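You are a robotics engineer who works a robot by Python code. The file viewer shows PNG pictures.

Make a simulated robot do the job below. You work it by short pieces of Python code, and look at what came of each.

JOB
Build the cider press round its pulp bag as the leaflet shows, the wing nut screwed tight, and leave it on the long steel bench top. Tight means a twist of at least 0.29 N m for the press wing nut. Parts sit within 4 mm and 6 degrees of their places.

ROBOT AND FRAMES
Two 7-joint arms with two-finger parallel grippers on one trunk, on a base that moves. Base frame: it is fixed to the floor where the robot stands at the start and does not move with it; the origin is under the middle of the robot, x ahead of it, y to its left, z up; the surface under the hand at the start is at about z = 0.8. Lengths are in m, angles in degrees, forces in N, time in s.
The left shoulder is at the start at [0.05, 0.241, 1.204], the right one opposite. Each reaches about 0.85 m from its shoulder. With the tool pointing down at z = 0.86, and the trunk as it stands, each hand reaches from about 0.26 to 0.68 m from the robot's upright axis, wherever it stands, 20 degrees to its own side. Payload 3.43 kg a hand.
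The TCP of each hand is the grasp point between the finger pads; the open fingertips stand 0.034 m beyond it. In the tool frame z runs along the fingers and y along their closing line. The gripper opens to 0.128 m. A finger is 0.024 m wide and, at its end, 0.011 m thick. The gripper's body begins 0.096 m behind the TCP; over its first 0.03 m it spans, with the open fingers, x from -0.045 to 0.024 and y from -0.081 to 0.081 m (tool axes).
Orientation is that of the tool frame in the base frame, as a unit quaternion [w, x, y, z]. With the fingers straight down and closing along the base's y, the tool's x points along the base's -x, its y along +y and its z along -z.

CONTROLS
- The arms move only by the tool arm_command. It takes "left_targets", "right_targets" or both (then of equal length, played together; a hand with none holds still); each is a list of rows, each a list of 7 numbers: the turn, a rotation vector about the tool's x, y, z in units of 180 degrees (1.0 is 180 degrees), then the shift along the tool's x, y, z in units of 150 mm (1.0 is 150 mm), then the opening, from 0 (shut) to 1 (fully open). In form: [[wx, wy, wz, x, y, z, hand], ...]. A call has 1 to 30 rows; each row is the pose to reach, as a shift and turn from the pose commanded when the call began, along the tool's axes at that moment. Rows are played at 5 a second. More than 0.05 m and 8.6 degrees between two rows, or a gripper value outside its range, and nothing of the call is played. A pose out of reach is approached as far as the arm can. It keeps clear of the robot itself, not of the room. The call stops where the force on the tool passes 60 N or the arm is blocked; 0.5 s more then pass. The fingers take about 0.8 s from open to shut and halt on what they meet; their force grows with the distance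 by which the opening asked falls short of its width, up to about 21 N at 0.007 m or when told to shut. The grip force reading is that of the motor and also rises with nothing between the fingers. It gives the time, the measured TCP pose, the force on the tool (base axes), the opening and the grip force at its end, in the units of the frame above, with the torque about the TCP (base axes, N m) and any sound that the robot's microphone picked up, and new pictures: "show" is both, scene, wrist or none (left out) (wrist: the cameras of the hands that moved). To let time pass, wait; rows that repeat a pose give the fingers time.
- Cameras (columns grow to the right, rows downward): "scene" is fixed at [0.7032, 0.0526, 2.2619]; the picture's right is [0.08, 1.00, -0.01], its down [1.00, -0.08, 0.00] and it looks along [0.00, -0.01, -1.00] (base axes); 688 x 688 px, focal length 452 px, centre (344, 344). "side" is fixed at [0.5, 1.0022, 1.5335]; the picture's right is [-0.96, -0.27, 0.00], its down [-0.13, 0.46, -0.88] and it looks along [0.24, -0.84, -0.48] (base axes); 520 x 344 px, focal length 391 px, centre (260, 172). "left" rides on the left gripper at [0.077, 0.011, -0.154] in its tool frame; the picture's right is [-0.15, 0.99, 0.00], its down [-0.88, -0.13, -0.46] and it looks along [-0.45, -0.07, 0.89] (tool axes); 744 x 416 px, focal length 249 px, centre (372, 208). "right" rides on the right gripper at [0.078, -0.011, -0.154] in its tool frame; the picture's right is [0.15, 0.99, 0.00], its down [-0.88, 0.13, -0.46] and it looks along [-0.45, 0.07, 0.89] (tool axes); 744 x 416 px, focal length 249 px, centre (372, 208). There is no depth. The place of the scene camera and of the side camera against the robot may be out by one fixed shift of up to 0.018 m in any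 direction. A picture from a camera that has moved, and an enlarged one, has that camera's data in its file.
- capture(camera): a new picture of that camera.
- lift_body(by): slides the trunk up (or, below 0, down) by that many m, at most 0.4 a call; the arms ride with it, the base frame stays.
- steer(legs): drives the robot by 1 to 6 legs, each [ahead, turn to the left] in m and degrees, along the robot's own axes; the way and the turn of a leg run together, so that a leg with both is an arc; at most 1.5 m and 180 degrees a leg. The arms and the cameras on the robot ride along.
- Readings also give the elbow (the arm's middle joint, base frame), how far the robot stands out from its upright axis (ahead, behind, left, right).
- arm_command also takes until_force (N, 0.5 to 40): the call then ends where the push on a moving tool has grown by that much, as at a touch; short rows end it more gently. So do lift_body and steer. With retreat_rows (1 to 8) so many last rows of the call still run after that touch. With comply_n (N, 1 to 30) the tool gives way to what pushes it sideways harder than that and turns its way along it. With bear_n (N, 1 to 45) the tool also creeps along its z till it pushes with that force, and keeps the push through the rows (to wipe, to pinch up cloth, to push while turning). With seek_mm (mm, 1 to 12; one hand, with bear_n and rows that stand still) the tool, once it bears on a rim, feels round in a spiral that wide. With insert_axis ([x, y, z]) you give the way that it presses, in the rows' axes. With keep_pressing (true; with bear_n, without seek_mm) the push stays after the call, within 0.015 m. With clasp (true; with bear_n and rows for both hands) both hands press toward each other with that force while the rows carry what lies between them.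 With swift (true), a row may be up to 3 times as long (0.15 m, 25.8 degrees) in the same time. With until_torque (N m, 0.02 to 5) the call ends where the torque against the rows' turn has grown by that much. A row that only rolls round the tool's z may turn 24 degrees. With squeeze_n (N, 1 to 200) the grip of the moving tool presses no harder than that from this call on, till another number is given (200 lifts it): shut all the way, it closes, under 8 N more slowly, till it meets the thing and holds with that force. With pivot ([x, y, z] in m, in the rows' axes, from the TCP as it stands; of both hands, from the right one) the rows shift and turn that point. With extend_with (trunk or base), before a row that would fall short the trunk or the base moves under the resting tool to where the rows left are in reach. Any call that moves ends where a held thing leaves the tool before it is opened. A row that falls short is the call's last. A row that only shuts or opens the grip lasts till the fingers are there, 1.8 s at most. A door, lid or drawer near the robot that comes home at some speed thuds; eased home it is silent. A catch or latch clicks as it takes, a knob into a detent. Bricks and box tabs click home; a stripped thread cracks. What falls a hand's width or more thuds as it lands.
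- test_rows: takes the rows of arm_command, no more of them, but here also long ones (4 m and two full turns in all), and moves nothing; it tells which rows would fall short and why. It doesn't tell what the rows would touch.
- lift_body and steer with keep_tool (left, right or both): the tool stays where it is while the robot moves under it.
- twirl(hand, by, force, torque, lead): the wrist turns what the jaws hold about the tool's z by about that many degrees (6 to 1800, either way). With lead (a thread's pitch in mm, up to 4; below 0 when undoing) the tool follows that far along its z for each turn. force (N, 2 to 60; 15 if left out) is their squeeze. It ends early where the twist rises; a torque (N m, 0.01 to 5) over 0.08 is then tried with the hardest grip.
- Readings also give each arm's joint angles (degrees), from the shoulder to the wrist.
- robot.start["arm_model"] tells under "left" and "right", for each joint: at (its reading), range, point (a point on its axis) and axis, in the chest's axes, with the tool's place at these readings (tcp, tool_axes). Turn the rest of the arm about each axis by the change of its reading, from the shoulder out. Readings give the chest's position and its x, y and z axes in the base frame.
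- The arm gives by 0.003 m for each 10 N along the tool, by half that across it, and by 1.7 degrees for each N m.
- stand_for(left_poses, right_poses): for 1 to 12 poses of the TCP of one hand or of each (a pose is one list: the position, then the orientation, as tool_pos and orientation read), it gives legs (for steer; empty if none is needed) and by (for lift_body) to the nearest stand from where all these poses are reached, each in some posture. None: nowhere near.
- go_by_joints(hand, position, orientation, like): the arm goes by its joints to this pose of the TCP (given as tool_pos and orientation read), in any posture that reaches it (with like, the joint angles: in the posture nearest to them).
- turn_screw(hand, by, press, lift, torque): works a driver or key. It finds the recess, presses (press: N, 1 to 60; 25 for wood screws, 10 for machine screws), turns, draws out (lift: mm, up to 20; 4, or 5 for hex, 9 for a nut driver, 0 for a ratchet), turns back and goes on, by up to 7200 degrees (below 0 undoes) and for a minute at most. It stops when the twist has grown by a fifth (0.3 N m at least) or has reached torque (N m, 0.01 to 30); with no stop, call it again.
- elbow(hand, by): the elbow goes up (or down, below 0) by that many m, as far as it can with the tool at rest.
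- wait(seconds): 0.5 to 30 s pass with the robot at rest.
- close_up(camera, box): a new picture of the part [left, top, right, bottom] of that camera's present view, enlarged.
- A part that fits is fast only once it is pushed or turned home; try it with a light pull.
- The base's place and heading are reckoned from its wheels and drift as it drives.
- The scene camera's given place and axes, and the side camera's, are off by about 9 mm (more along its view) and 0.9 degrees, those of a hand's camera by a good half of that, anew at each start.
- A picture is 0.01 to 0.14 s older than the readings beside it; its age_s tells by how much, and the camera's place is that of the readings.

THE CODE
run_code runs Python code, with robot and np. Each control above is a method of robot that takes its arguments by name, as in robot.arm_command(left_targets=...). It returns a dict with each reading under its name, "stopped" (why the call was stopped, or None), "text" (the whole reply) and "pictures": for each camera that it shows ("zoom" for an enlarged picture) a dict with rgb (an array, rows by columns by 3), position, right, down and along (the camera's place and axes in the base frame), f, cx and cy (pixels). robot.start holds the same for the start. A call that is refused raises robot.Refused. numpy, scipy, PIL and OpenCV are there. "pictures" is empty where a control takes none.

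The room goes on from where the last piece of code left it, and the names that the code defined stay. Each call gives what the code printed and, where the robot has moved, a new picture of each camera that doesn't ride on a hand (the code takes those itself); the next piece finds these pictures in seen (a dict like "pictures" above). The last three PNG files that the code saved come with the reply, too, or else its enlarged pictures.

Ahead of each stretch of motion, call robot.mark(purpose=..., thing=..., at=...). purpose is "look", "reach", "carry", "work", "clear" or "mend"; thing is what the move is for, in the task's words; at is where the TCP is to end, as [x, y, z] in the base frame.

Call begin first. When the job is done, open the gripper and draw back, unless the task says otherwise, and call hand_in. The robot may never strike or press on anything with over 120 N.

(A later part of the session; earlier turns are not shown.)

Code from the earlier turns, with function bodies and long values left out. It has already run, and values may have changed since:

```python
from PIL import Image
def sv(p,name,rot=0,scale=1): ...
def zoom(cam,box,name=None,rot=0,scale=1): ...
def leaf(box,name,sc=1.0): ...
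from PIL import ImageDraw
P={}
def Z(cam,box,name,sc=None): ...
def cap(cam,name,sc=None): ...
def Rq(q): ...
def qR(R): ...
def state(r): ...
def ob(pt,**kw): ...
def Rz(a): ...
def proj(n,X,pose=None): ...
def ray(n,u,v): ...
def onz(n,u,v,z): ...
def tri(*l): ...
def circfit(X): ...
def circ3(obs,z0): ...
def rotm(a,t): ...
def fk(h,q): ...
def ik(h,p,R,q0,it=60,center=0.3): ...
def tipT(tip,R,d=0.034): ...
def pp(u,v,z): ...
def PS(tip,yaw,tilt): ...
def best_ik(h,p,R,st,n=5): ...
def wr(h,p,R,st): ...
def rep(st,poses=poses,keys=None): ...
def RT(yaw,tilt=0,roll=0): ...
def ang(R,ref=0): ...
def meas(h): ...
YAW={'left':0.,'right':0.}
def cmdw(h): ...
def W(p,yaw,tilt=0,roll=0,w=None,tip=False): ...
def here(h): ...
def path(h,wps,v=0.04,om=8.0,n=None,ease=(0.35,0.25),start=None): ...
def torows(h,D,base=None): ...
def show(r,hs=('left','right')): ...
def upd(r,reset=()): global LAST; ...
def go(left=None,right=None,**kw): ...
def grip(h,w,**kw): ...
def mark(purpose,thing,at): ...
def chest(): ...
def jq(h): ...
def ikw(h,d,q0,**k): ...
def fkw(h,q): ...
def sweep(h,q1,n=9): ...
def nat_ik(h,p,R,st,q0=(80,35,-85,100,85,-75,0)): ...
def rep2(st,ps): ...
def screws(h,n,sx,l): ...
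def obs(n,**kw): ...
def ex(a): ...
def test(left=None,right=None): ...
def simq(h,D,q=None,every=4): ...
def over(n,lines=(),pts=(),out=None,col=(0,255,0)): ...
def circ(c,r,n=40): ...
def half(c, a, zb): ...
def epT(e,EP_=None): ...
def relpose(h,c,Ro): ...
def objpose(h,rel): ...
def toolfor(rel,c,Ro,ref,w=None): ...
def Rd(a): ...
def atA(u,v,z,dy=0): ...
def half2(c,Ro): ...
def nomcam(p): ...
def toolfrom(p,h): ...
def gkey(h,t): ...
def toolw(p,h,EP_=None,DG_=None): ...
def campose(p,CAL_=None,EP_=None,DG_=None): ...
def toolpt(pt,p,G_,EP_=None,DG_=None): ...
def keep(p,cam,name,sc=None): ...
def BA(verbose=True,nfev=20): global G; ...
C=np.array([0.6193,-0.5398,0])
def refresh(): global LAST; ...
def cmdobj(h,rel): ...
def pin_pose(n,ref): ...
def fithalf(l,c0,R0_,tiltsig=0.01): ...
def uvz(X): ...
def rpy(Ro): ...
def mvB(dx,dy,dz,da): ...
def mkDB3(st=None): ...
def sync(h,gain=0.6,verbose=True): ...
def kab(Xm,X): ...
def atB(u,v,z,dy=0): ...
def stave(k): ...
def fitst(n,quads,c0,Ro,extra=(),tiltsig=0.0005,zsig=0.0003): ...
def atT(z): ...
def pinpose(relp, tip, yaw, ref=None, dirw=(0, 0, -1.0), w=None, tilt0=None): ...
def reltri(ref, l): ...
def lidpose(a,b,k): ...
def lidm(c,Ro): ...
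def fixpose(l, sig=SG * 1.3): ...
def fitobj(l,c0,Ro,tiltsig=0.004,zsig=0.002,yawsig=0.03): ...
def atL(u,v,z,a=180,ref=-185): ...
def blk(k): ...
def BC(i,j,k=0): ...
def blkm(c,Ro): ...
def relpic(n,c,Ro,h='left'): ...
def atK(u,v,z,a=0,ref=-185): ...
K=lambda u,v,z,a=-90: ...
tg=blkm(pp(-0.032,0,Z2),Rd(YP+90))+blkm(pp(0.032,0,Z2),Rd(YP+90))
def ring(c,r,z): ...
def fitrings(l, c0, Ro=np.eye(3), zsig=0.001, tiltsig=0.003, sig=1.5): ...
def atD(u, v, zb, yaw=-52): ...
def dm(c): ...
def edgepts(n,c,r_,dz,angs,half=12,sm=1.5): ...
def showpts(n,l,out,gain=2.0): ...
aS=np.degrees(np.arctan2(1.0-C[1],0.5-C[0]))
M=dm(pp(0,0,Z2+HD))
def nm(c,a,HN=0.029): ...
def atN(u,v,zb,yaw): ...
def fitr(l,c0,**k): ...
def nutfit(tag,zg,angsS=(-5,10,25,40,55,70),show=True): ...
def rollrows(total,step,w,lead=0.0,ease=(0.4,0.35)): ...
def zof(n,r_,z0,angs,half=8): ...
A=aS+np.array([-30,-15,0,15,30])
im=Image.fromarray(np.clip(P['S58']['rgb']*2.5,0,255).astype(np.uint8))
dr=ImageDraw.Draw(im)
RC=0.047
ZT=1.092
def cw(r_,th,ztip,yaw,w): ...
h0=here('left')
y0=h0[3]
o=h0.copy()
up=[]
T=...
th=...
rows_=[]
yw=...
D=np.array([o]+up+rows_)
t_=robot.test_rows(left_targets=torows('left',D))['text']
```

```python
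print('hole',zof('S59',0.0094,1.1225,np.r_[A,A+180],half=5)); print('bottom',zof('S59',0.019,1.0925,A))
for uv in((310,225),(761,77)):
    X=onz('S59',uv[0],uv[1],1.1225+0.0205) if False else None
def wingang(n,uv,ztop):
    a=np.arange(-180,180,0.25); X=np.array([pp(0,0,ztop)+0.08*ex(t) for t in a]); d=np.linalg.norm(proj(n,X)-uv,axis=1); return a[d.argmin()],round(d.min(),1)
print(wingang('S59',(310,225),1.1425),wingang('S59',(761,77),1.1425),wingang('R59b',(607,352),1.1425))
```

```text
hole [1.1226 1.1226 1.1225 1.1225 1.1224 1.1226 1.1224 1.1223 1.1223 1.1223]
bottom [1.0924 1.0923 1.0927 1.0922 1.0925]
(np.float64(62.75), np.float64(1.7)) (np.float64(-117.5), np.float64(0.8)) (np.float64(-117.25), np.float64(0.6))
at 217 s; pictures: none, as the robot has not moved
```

```python
steps=np.r_[10,19,np.full(18,26.0),20,12,6]; steps*=535/steps.sum()
ths=-89-np.cumsum(steps); yws=-78.5+np.cumsum(np.r_[3,5,np.full(19,7.1),5,2.6])
rows_=[cw(RC,t,ZT,y,0) for t,y in zip(ths,yws)]
te,ye=ths[-1],yws[-1]; print(te,ye)
for r_,dt,z,w in[(RC,3,1.101,0),(RC,5,1.117,0),(0.040,5,1.128,0.03),(0.024,5,1.131,0.056),(0.009,5,1.130,0.056),(0.002,5,1.127,0.056),(0,5,1.125,0.056)]:
    rows_.append(cw(r_,te+dt,z,ye,w))
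D=np.array(rows_)
t_=robot.test_rows(left_targets=torows('left',D))['text']; print(len(D),t_)
if 'every row' in t_:
    mark('work','wing nut',D[-1])
    r=go(left=D); sync('left')
    Z('right',[315,45,455,175],'R60b'); pin_pose('R60b','R27')
    Z('side',[312,68,358,103],'S60'); Z('left',[240,20,500,260],'L60')
    over('R60b',M+tg+nm(pp(0,0,1.1166),ye),out='o1')
    over('S60',[ring(pp(0,0,0),0.0094,1.1166)],out='o2')
    over('L60',nm(pp(0,0,1.1166),ye),out='o3')
    print('hole',zof('S60',0.0094,1.1166,np.r_[A,A+180],half=5)); print('bottom',zof('S60',0.019,1.0866,A,half=6))
```

```text
-624.0 71.99999999999994
30 every row is in reach
t 223.2 stopped None
  left tcp [ 0.6201 -0.5394  1.1572] ang [72.   0.3  0.4] F [-1.3, -0.4, -0.4] T [-0.02, -0.03, -0.01] w 0.0565 gf 0.0 q [115.6, 2.6, -98.3, 56.4, 115.5, -98.7, 157.3]
   ["left joints allow a turn about the tool's z of: [330.0, -20.0]", 'stops so far: 1']
sync left [-0.6  1.4 -0.9] [0.28 0.38 0.06]
hole [1.1167 1.1166 1.1166 1.1167 1.1165 1.1167 1.1165 1.1167 1.1166 1.1164]
bottom [1.0866 1.0867 1.0865 1.0865 1.0865]
at 223 s; pictures: scene, side, o1.png, o2.png, o3.png
```

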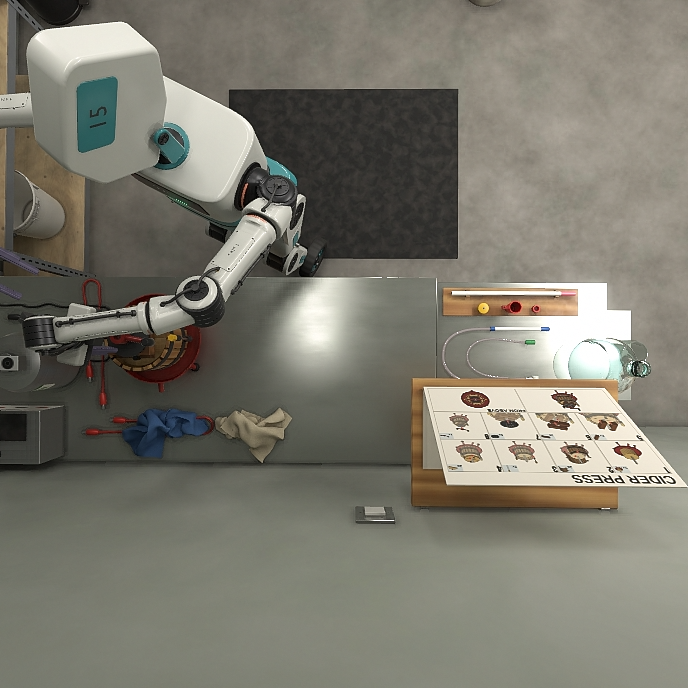

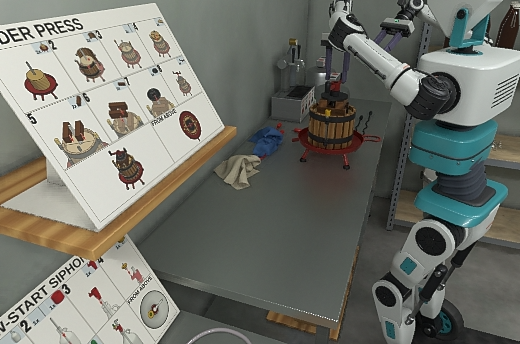

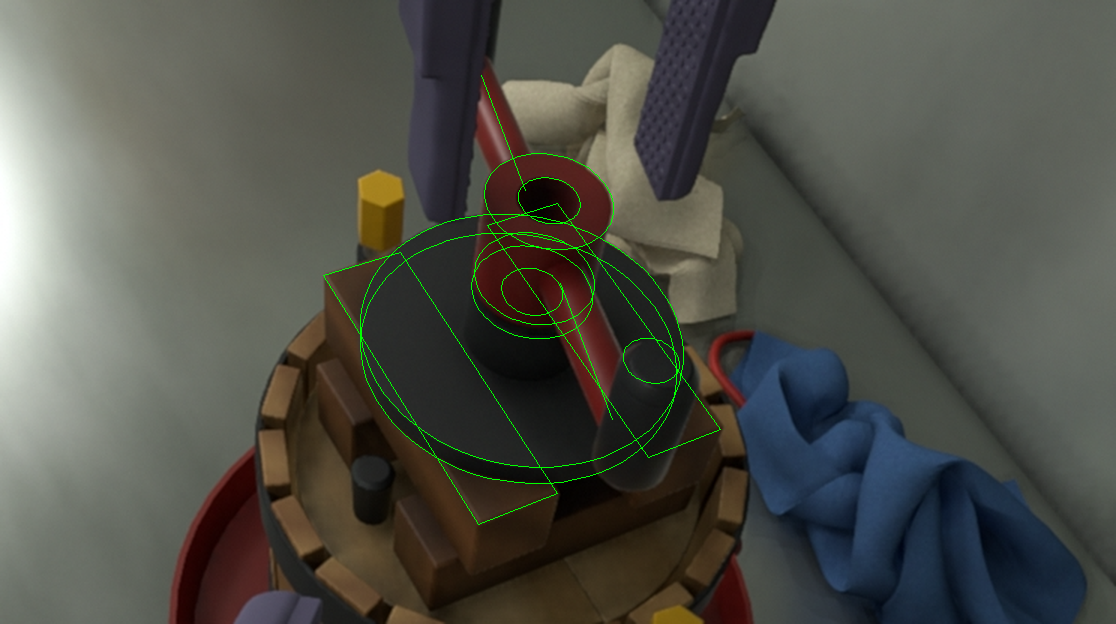

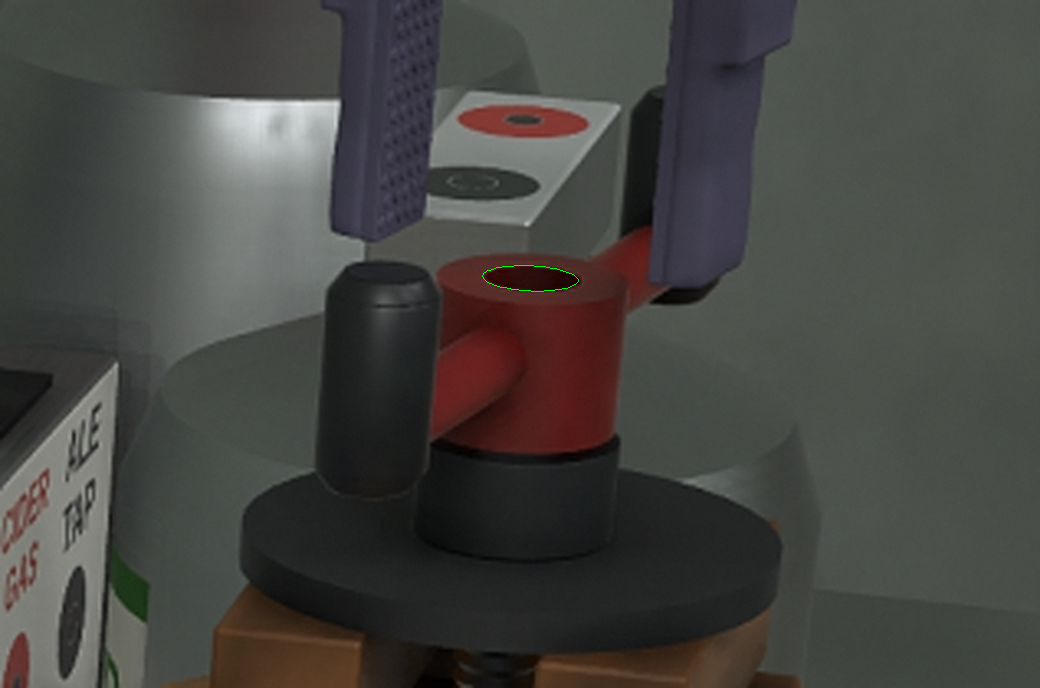

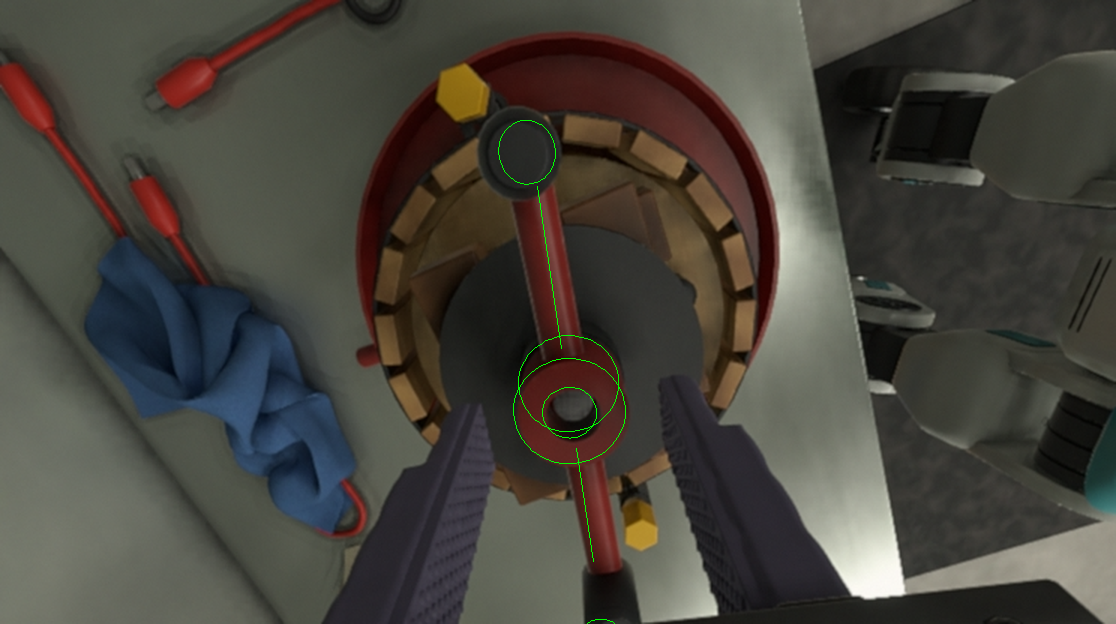

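```python
Z('left',[335,130,415,210],'L60b'); P['L60b']['S']=P['L60']['S']
t,R,_=toolw(P['L60b'],'left')
c0=pp(-0.0005,0,1.1166)
l=edgepts('L60b',c0,0.0094,0,np.arange(0,360,30),half=16,sm=2)+edgepts('L60b',c0,0.019,0,72+np.array([-130,-110,-90,-70,-50,50,70,90,110,130]),half=16,sm=2)
showpts('L60b',l,'o1')
cc,RR=fitrings(l,c0,zsig=0.001,tiltsig=0.002,sig=3); rel=R.T@(cc-t); print('hub top in tool',rel*1000, 'tool->hub world',(cc-t)*1000, ang(R,72))
print(here('left'))
```

```text
res [-0.5  0.8  1.6  1.6  1.6 -0.4 -0.8 -0.4 -0.8 -1.5 -1.4 -2.3 13.2 -0.8 -1.2  0.1  0.9  0.8  0.7 -0.3  6.5 -1.9] shift [-0.5  0.7  1.5] [0.01 0.  ]
hub top in tool [ 0.8154 -0.1104 39.92  ] tool->hub world [ -0.4064  -0.6157 -39.9217] [72.0597  0.15    0.4412]
[ 0.619  -0.539   1.1584 72.0359  0.0899  0.2647  0.4375]
at 223 s; pictures: L60b.png, o1.png
```

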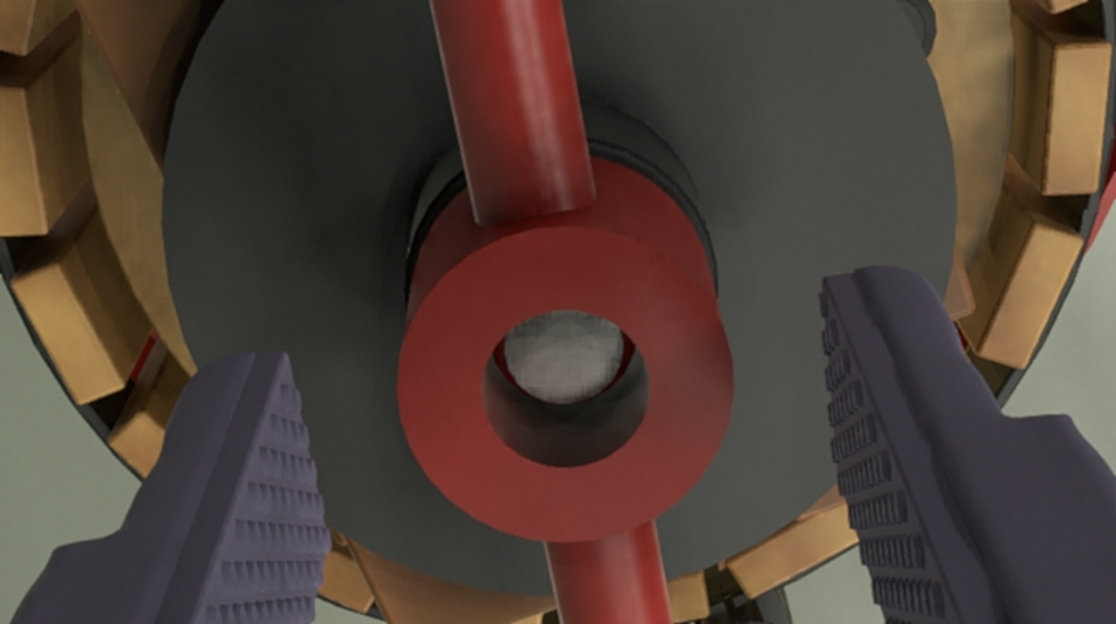

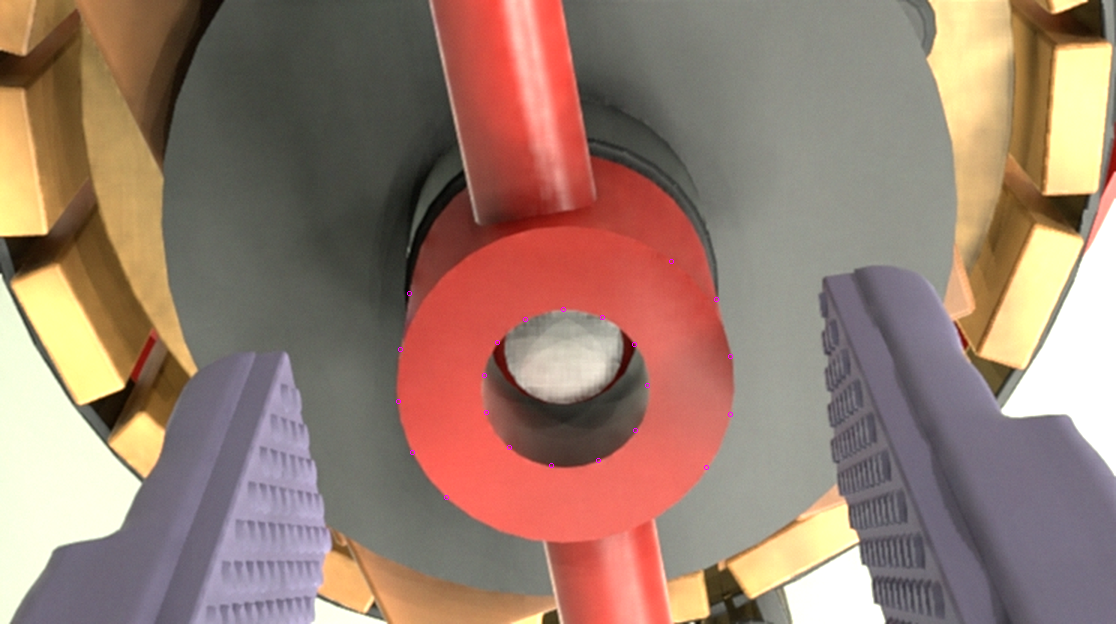

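```python
h0=here('left')
a=W(h0[:3]+[-0.0003,-0.0004,-0.0295],72.5,0,0,w=0.048)
mark('reach','wing nut',a)
r=go(left=path('left',[a],v=0.014))
if not r['stopped']: r=grip('left',0)
Z('side',[312,68,358,103],'S61')
F=np.array(r['left_wrist_force'])
if np.hypot(F[0],F[1])<8 and abs(r['left_gripper_width']-0.036)<0.002:
    st=np.r_[6,11,np.full(8,15.),12,9,6,np.full(17,4.)]; ang_=np.cumsum(st); print(len(st),ang_[12],ang_[-1])
    rows=[[0.,0.,float(x/180),0.,0.,float(0.004*x/360/0.15),0.] for x in ang_]
    mark('work','wing nut',a[:3]-[0,0,0.0025])
    r=robot.arm_command(left_targets=rows,until_torque=0.2)
    YAW['left']=72.5-200; upd(r,['left']); show(r,['left'])
    Z('right',[315,45,455,175],'R62b'); pin_pose('R62b','R27')
    Z('side',[312,68,358,103],'S62')
    over('R62b',M+tg,out='o1')
```

```text
t 224.6 stopped None
  left tcp [ 0.6196 -0.5385  1.1279] ang [72.7 -0.  -0.2] F [-0.2, 0.0, -0.3] T [-0.01, 0.0, -0.02] w 0.0487 gf 0.0 q [113.2, 4.5, -99.0, 61.7, 113.5, -94.8, 160.5]
   ["left joints allow a turn about the tool's z of: [330.0, -10.0]", 'stops so far: 1']
t 225.4 stopped None
  left tcp [ 0.6195 -0.5387  1.128 ] ang [72.6 -0.  -0.2] F [-0.6, 0.1, 0.0] T [0.01, -0.04, 0.05] w 0.0364 gf 21.1 q [113.2, 4.4, -99.0, 61.5, 113.5, -94.9, 160.3]
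   ["left joints allow a turn about the tool's z of: [330.0, -10.0]", 'stops so far: 1']
30 164.0 232.0
t 230.4 stopped stopped in row 23 (left hand): the torque grew by the amount asked; the commanded pose is now the measured one
  left tcp [ 0.619  -0.5391  1.125 ] ang [-124.9    0.2   -0.1] F [0.8, 0.2, 0.2] T [0.09, 0.02, -0.17] w 0.036 gf 20.0 q [104.9, 4.7, -84.6, 61.5, 100.2, -102.6, -34.8]
   ["left joints allow a turn about the tool's z of: [130.0, -210.0]", 'stops so far: 1', 'stopped in row 23 (left hand): the torque grew by the amount asked; the commanded pose is now the measured one']
at 230 s; pictures: scene, side, R62b.png, S62.png, o1.png
```

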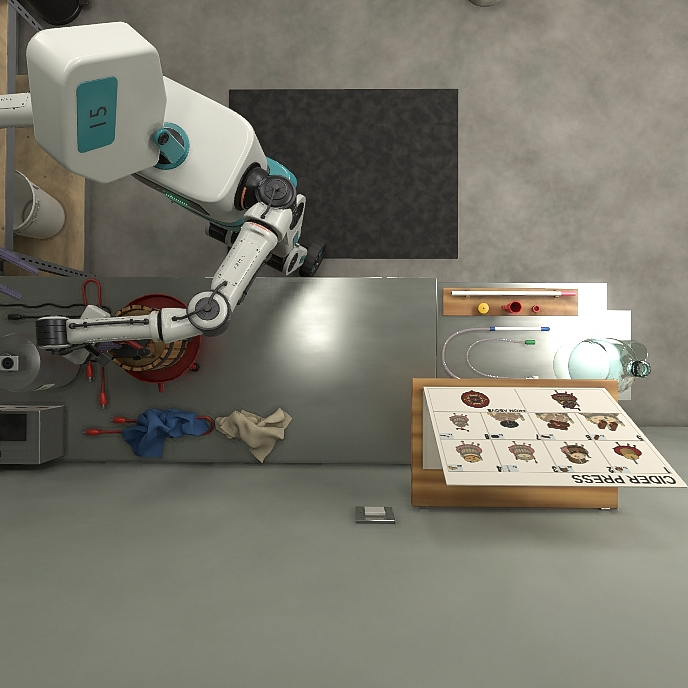

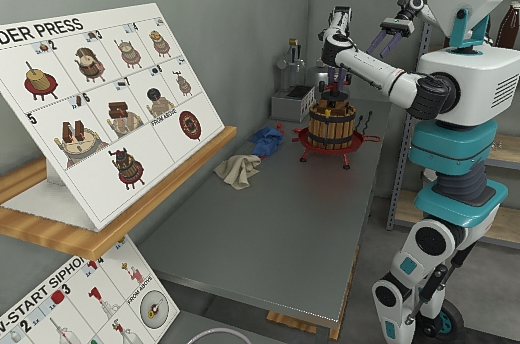

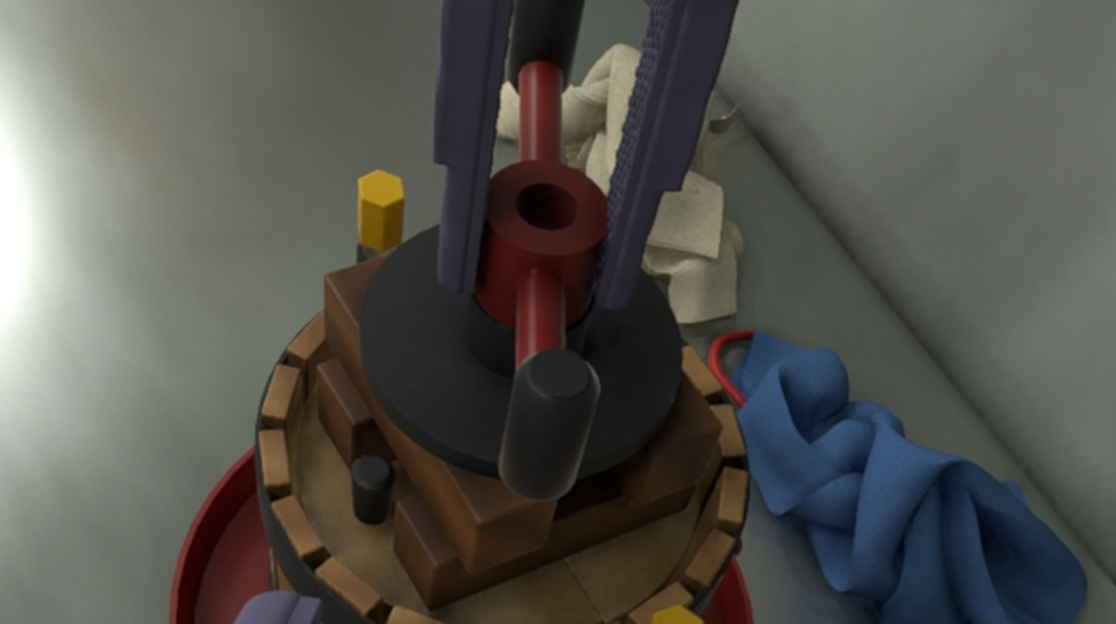

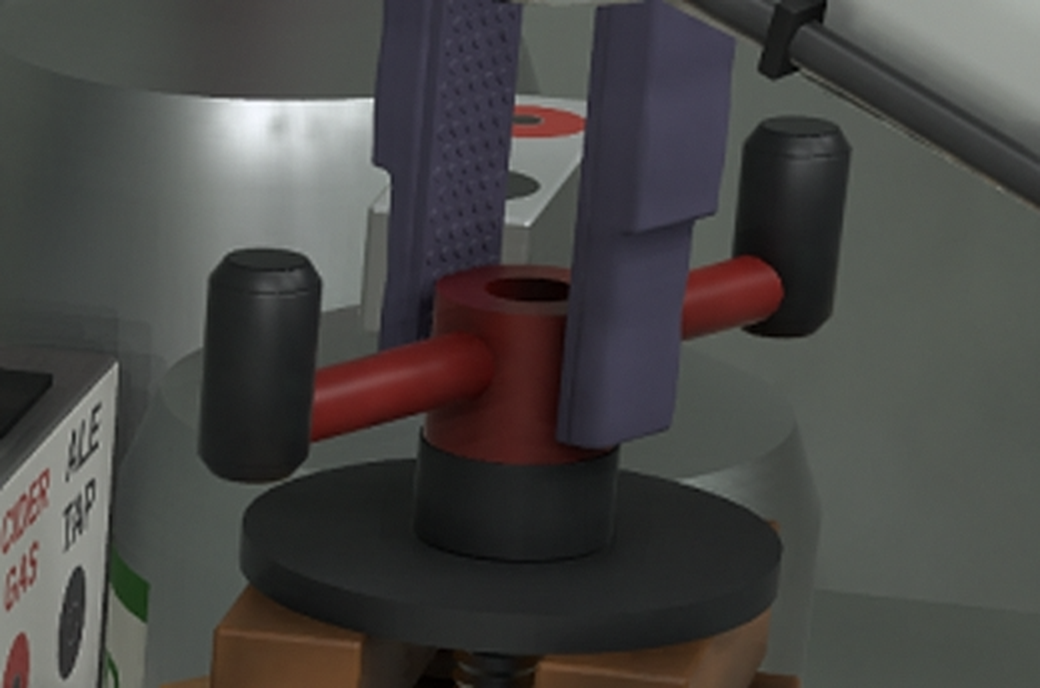

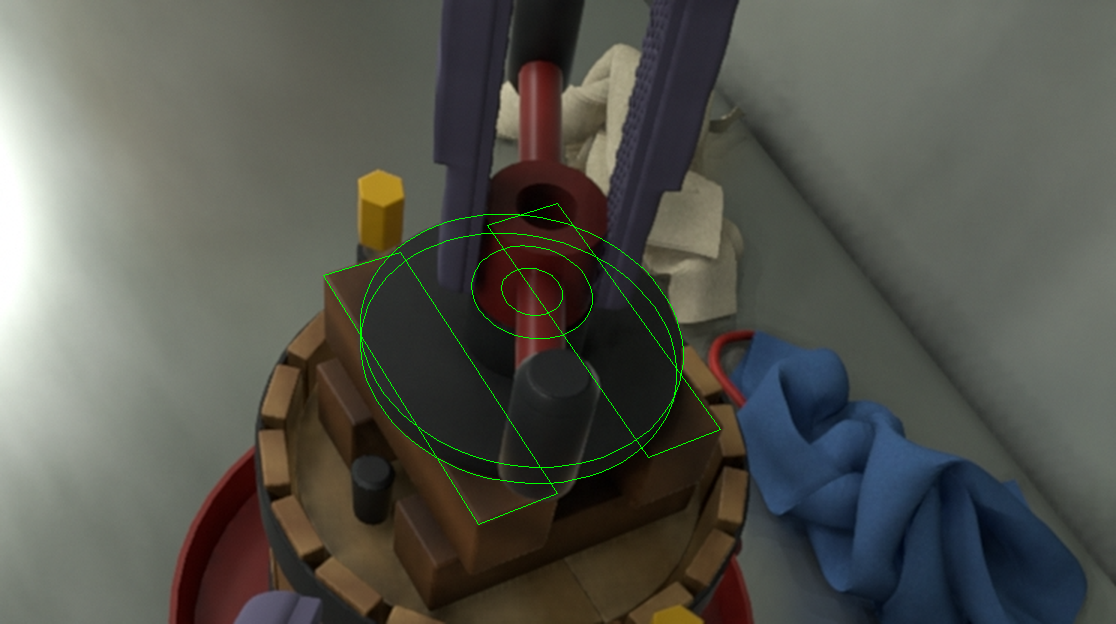

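```python
r=robot.wait(seconds=0.5); print('rest',r['left_torque'],r['left_wrist_force']); T0=r['left_torque'][2]
def nudge(deg,guard,step=0.75):
    n=max(1,int(np.ceil(deg/step))); a=np.r_[np.linspace(0,deg,n+1)[1:],deg,deg]
    r=robot.arm_command(left_targets=[[0.,0.,float(x/180),0.,0.,0.,0.] for x in a],until_torque=guard)
    upd(r); show(r,['left']); print([l for l in r['text'].split('\n') if 'sound' in l or 'heard' in l]); return r
mark('work','wing nut',meas('left')[0])
r=nudge(3,0.55-T0)
Z('right',[315,45,455,175],'R63b'); pin_pose('R63b','R27')
Z('side',[312,68,358,103],'S63')
```

```text
rest [-0.04, 0.02, -0.19] [0.9, -0.1, 0.0]
t 233.0 stopped None
  left tcp [ 0.619  -0.5391  1.125 ] ang [-126.8    0.1   -0.1] F [-0.2, 0.1, -0.6] T [-0.02, 0.09, 0.31] w 0.036 gf 20.1 q [104.8, 4.6, -84.4, 61.5, 100.1, -102.7, -36.6]
   ["left joints allow a turn about the tool's z of: [130.0, -210.0]", 'stops so far: 1']
[]
at 233 s; pictures: scene, side, R63b.png, S63.png
```

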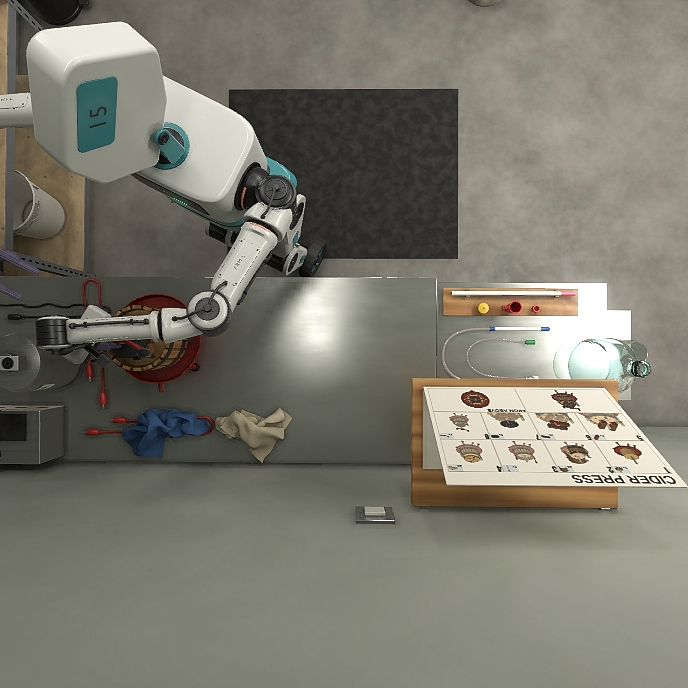

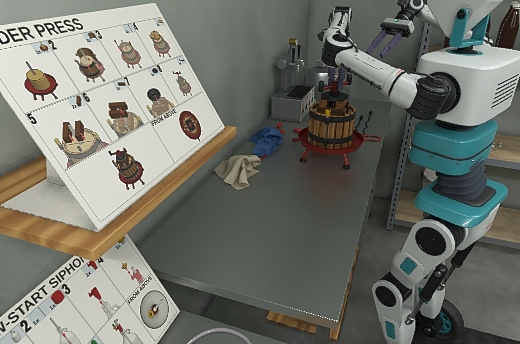

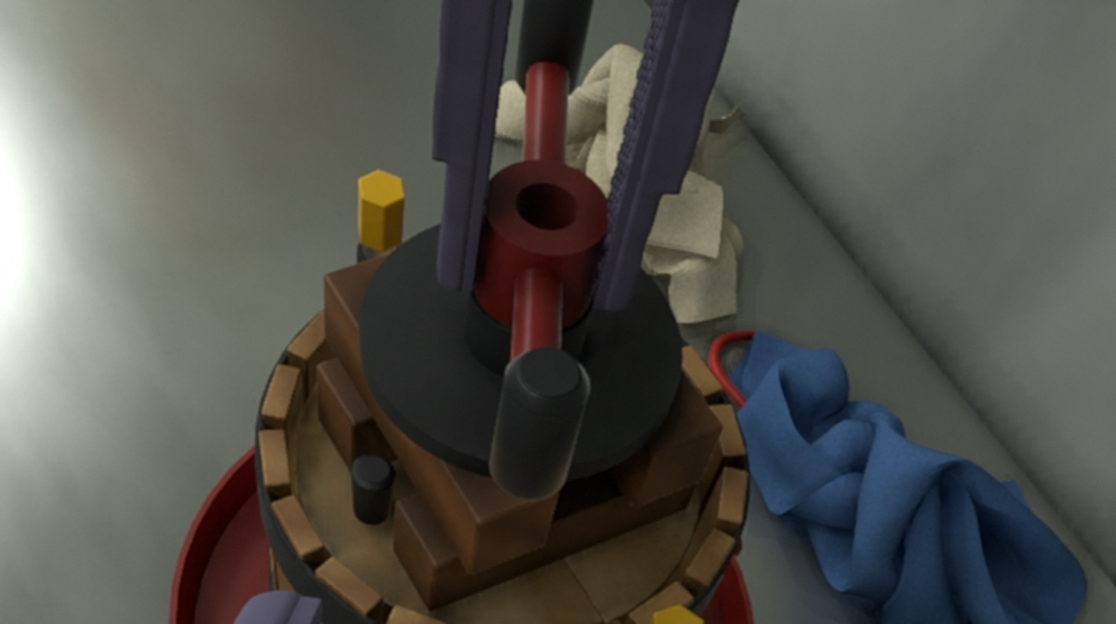

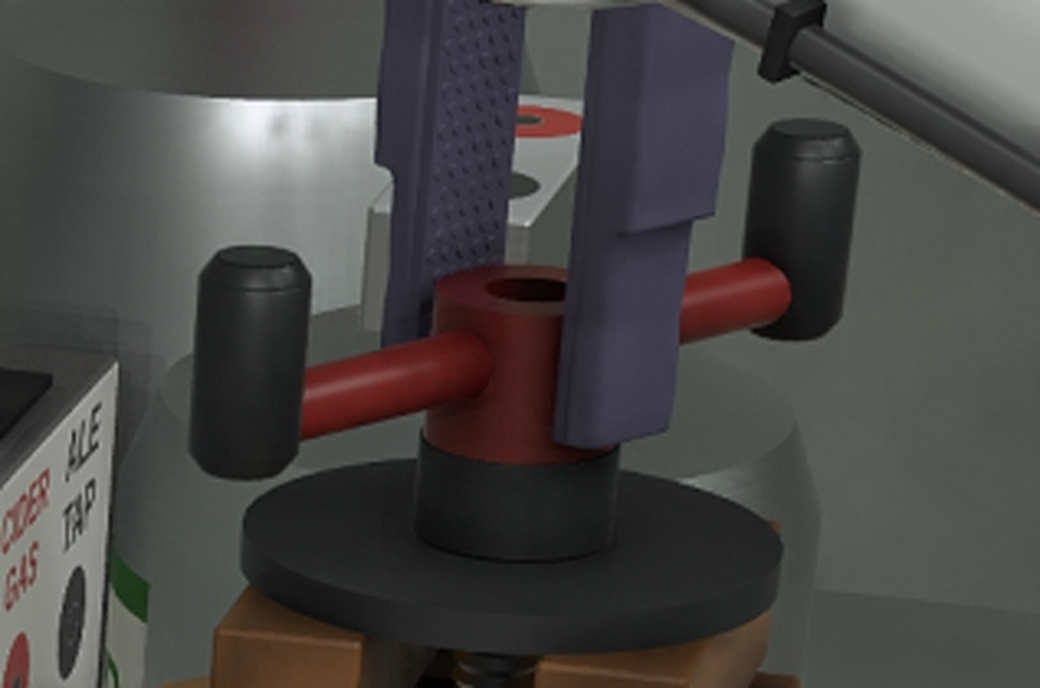

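```python
r=nudge(4,0.25)
Ts=[robot.wait(seconds=0.5)['left_torque'][2] for _ in range(2)]; print(Ts)
Z('right',[315,45,455,175],'R64b'); pin_pose('R64b','R27')
Z('side',[312,68,358,103],'S64')
```

```text
t 234.2 stopped stopped in row 3 (left hand): the torque grew by the amount asked; the commanded pose is now the measured one
  left tcp [ 0.619  -0.5391  1.125 ] ang [-127.9    0.3   -0. ] F [1.0, 0.4, -0.4] T [-0.05, 0.11, 0.0] w 0.036 gf 20.6 q [104.7, 4.6, -84.2, 61.5, 99.9, -102.8, -37.7]
   ["left joints allow a turn about the tool's z of: [130.0, -210.0]", 'stops so far: 1', 'stopped in row 3 (left hand): the torque grew by the amount asked; the commanded pose is now the measured one']
[]
[-0.05, 0.05]
at 235 s; pictures: scene, side, R64b.png, S64.png
```

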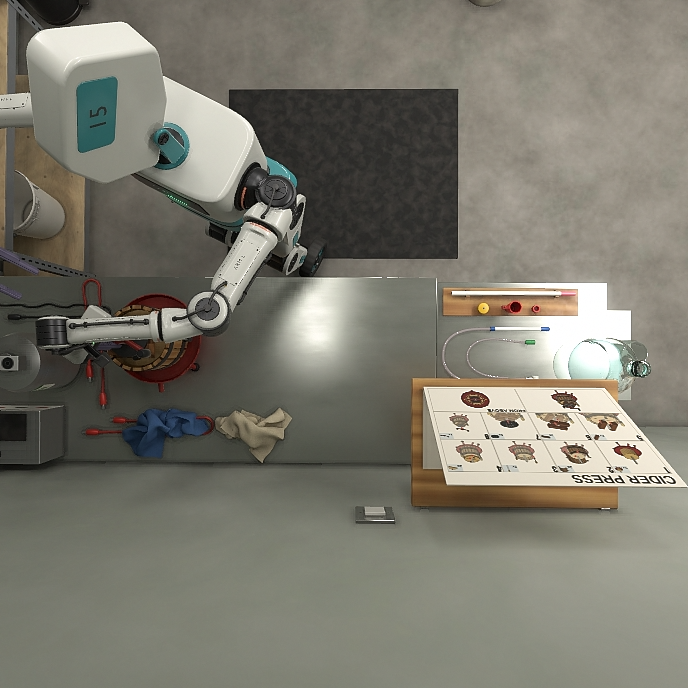

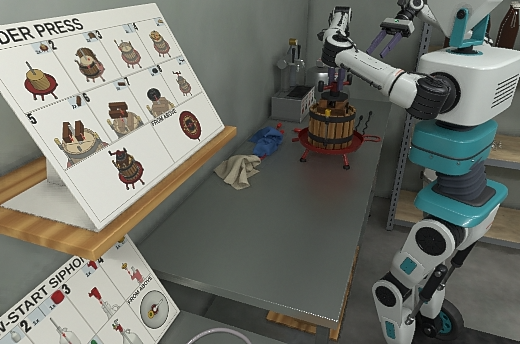

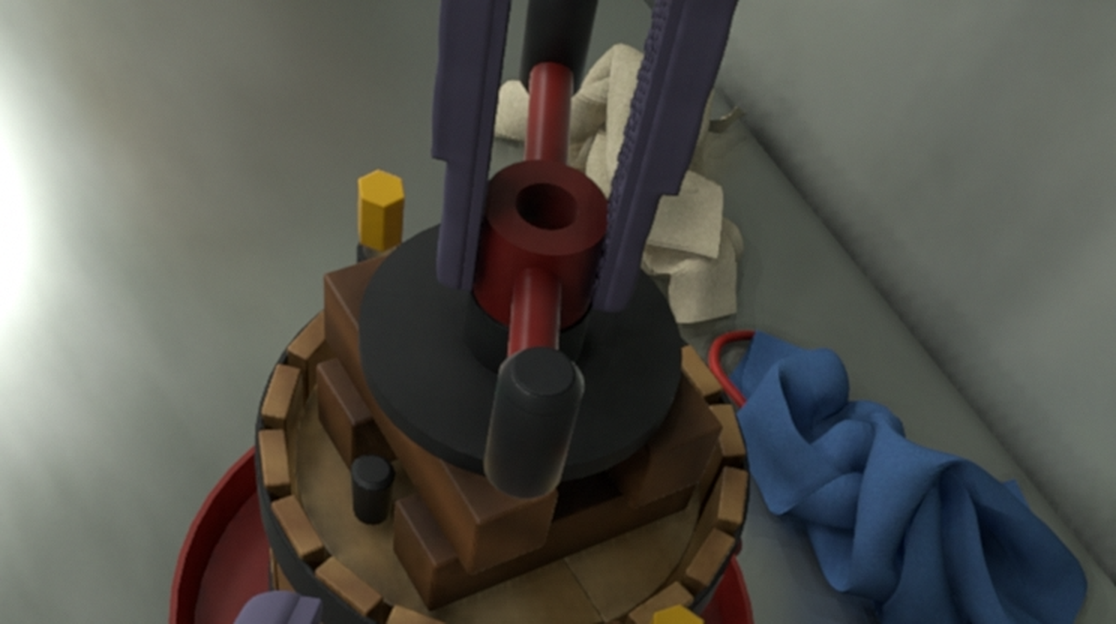

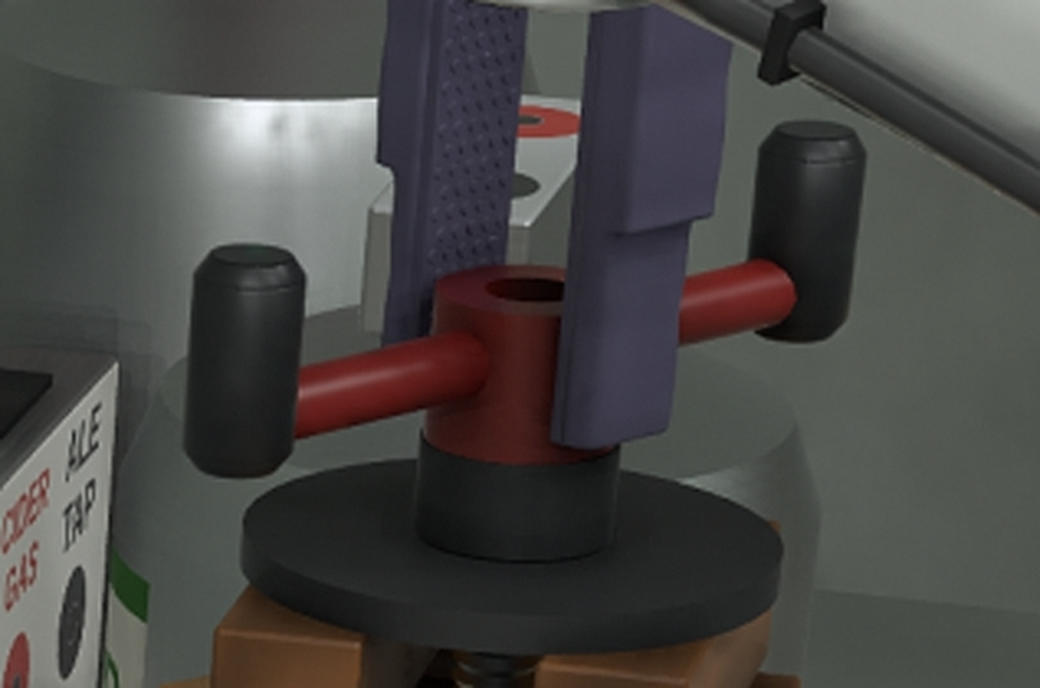

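```python
r=nudge(1.2,0.75,step=0.4)
Ts=[robot.wait(seconds=0.5)['left_torque'][2] for _ in range(3)]; print(Ts)
Z('right',[315,45,455,175],'R65b'); pin_pose('R65b','R27')
Z('side',[312,68,358,103],'S65')
import cv2
def shift(a,b,box):
    f=lambda n: cv2.cvtColor(P[n]['rgb'],cv2.COLOR_RGB2GRAY).astype(np.float32)[box[1]:box[3],box[0]:box[2]]
    A_,B_=f(a),f(b); wm=np.eye(2,3,dtype=np.float32)
    _,wm=cv2.findTransformECC(A_,B_,wm,cv2.MOTION_TRANSLATION,(3,100,1e-6),None,5); return wm[:,2].round(2)
for a_,b_ in(('S62','S63'),('S63','S64'),('S64','S65')): print(a_,b_,shift(a_,b_,(170,235,290,330)),shift(a_,b_,(760,110,880,220)))
```

```text
t 236.7 stopped None
  left tcp [ 0.619  -0.5391  1.125 ] ang [-128.1    0.3   -0. ] F [-0.1, -0.4, 0.7] T [-0.03, 0.0, 0.46] w 0.036 gf 20.9 q [104.7, 4.6, -84.2, 61.5, 99.9, -102.8, -37.9]
   ["left joints allow a turn about the tool's z of: [130.0, -210.0]", 'stops so far: 1']
[]
[0.41, 0.3, 0.26]
S62 S63 [-9.87 -2.49] [9.86 2.68]
S63 S64 [-5.48 -1.43] [5.42 1.91]
S64 S65 [-2.31 -0.64] [2.32 0.74]
at 238 s; pictures: scene, side, R65b.png, S65.png
```

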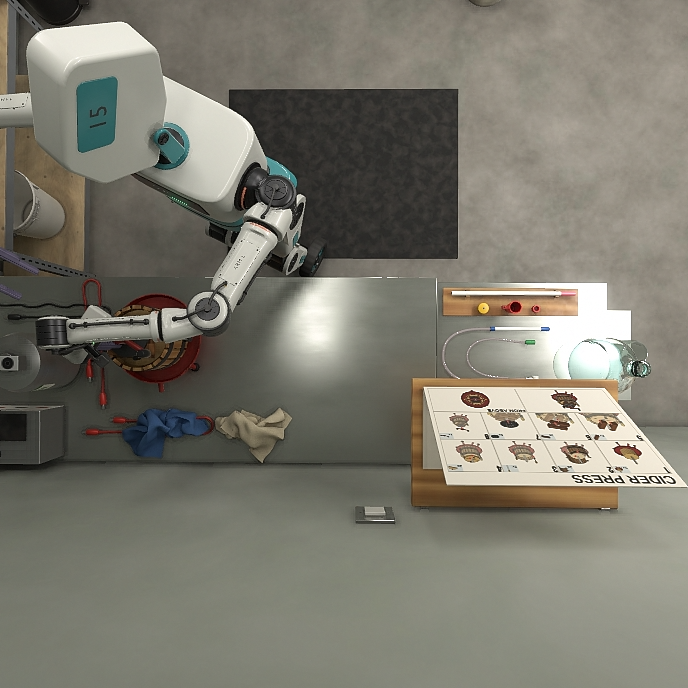

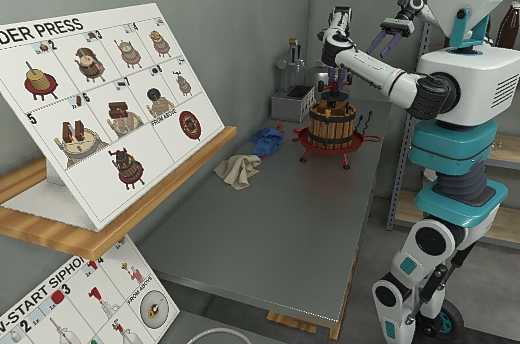

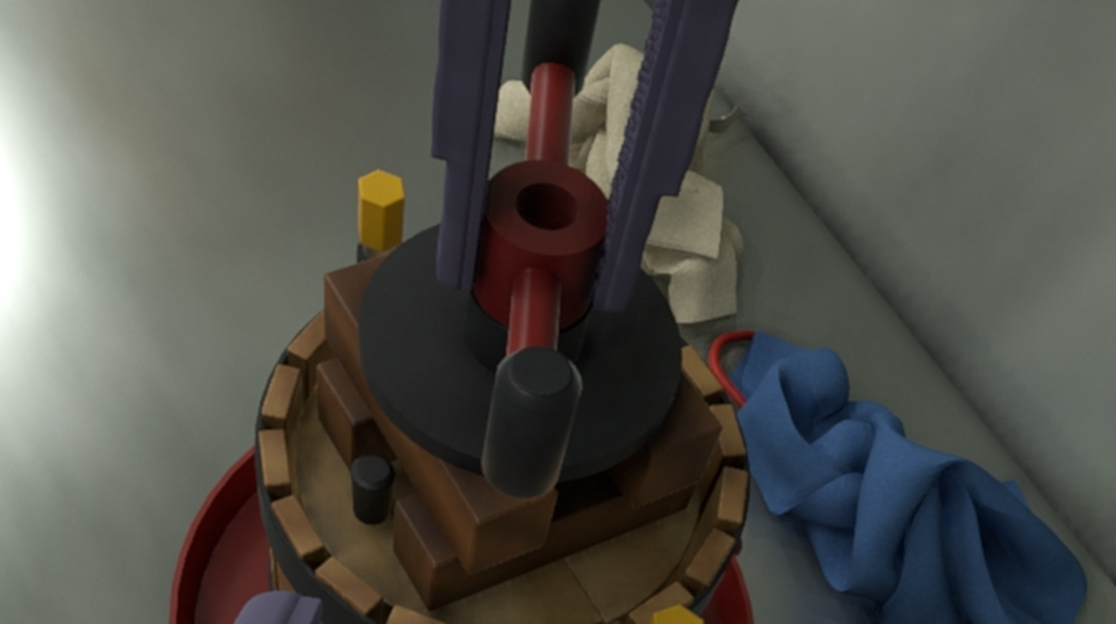

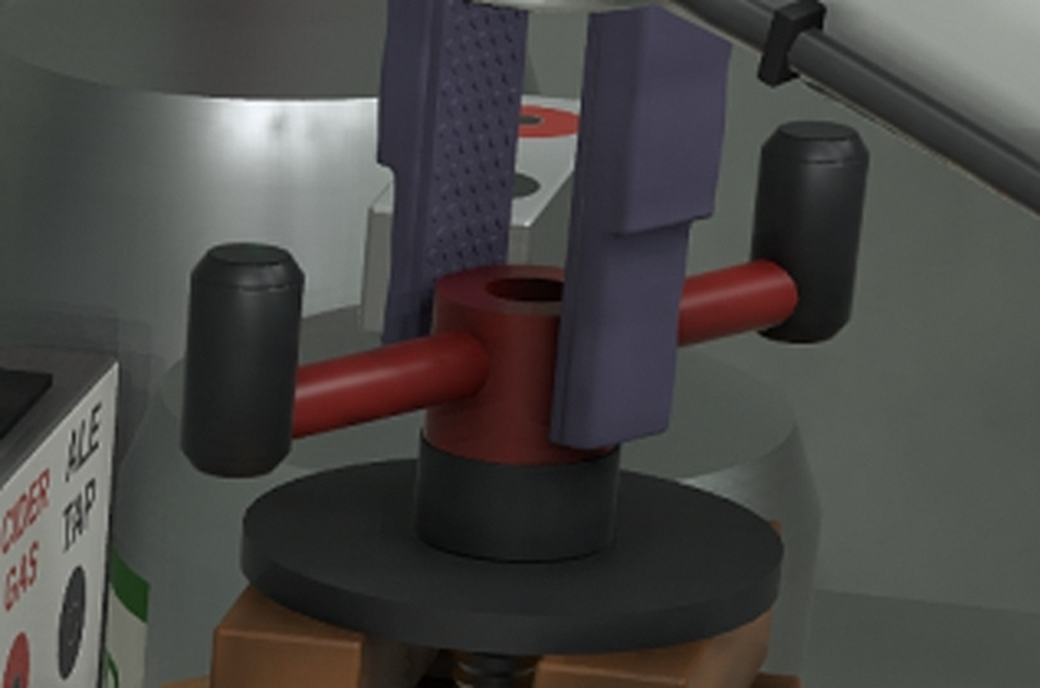

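```python
out=[]
for k in range(14):
    r=robot.wait(seconds=0.5); Z('side',[312,68,358,103],'Sx')
    out.append((r['t'],r['left_torque'][2],float(shift('S65','Sx',(760,110,880,220))[0]/5.4),r['left_joint angles'][6] if 'left_joint angles' in r else None))
upd(r)
for o_ in out: print(o_)
import os
for f in('Sx.png',): os.remove(f)
```

```text
(238.8, 0.23, 0.02222222089767456, -38.2)
(239.3, 0.26, 0.0555555559694767, -38.2)
(239.8, 0.29, 0.07222221791744232, -38.2)
(240.3, 0.22, 0.08703703433275223, -38.2)
(240.8, 0.18, 0.09074074029922485, -38.3)
(241.3, 0.28, 0.10740740597248077, -38.3)
(241.8, 0.24, 0.11666666716337204, -38.3)
(242.3, 0.19, 0.11666666716337204, -38.3)
(242.8, 0.22, 0.12962962687015533, -38.3)
(243.3, 0.22, 0.1259259283542633, -38.3)
(243.8, 0.2, 0.1518518477678299, -38.3)
(244.4, 0.23, 0.138888880610466, -38.3)
(244.9, 0.14, 0.14999999105930328, -38.3)
(245.4, 0.2, 0.1518518477678299, -38.3)
at 245 s; pictures: scene, side, 570_zoom.png, 572_zoom.png, 574_zoom.png
```

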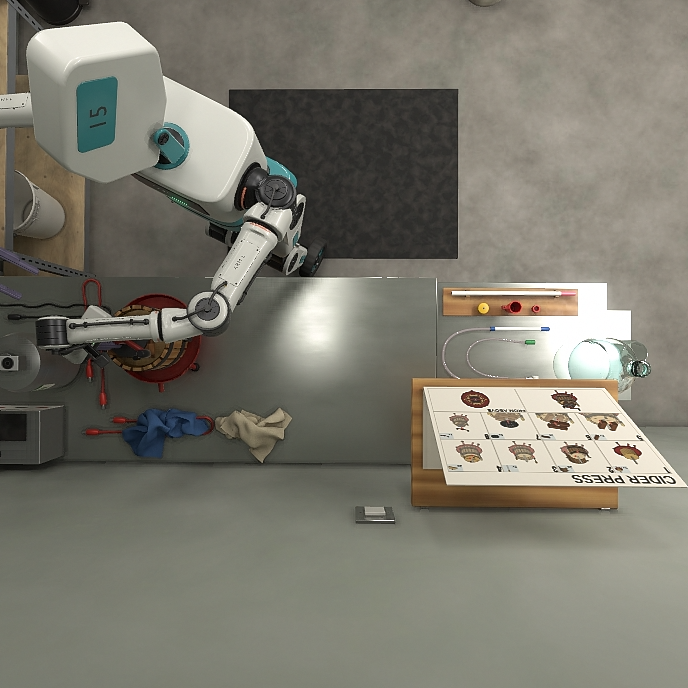

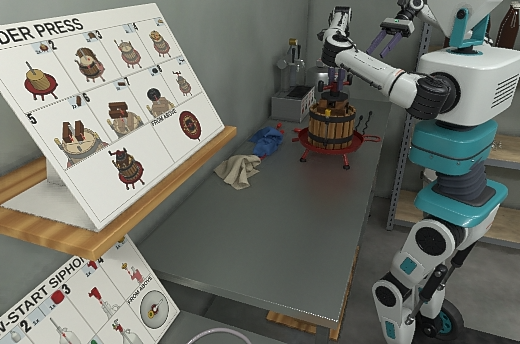

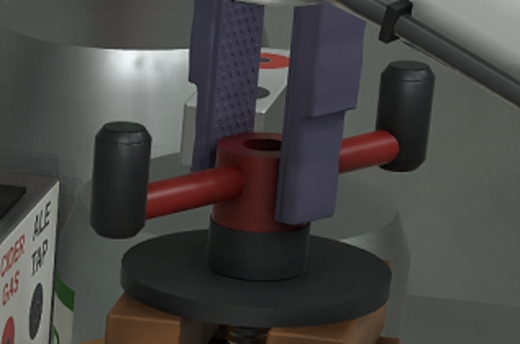

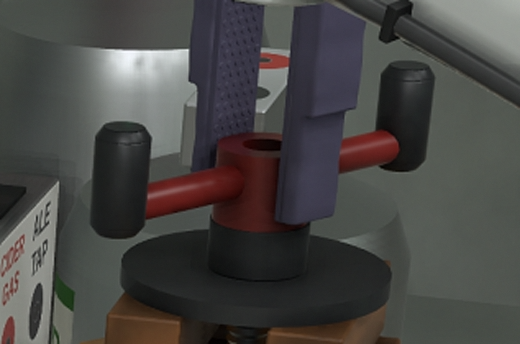

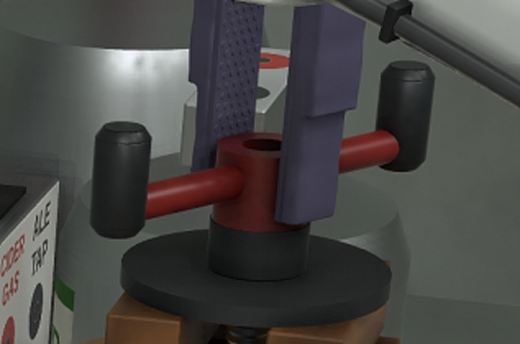

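```python
def nutang(n): return float(shift('S65',n,(745,105,900,225))[0]/5.4)
def watch(n=8):
    out=[]
    for k in range(n):
        r=robot.wait(seconds=0.5); out.append(r['left_torque'][2])
    upd(r); Z('side',[312,68,358,103],'Sx'); print(out,'angle',round(nutang('Sx'),2),'j7',r['left_joint angles'][6]); return r
r=nudge(3,0.55,step=0.2)
Z('side',[312,68,358,103],'Sx'); print('angle',nutang('Sx'))
r=watch(10)
Z('right',[315,45,455,175],'R66b'); pin_pose('R66b','R27')
print('stack shift',shift('R65b','R66b',(300,340,420,560)),shift('R65b','R66b',(640,380,760,600)))
```

```text
t 251.2 stopped None
  left tcp [ 0.619  -0.5391  1.1249] ang [-131.     0.1   -0.1] F [-0.5, 0.1, -0.4] T [0.01, 0.03, 0.51] w 0.0364 gf 21.1 q [104.5, 4.6, -83.9, 61.4, 99.6, -103.0, -40.8]
   ["left joints allow a turn about the tool's z of: [130.0, -220.0]", 'stops so far: 1']
[]
angle 1.4425925016403198
[0.47, 0.38, 0.42, 0.36, 0.26, 0.28, 0.33, 0.29, 0.24, 0.21] angle 1.75 j7 -41.2
stack shift [-0.19 -0.12] [-0.12  0.06]
at 256 s; pictures: scene, side, Sx.png, R66b.png
```

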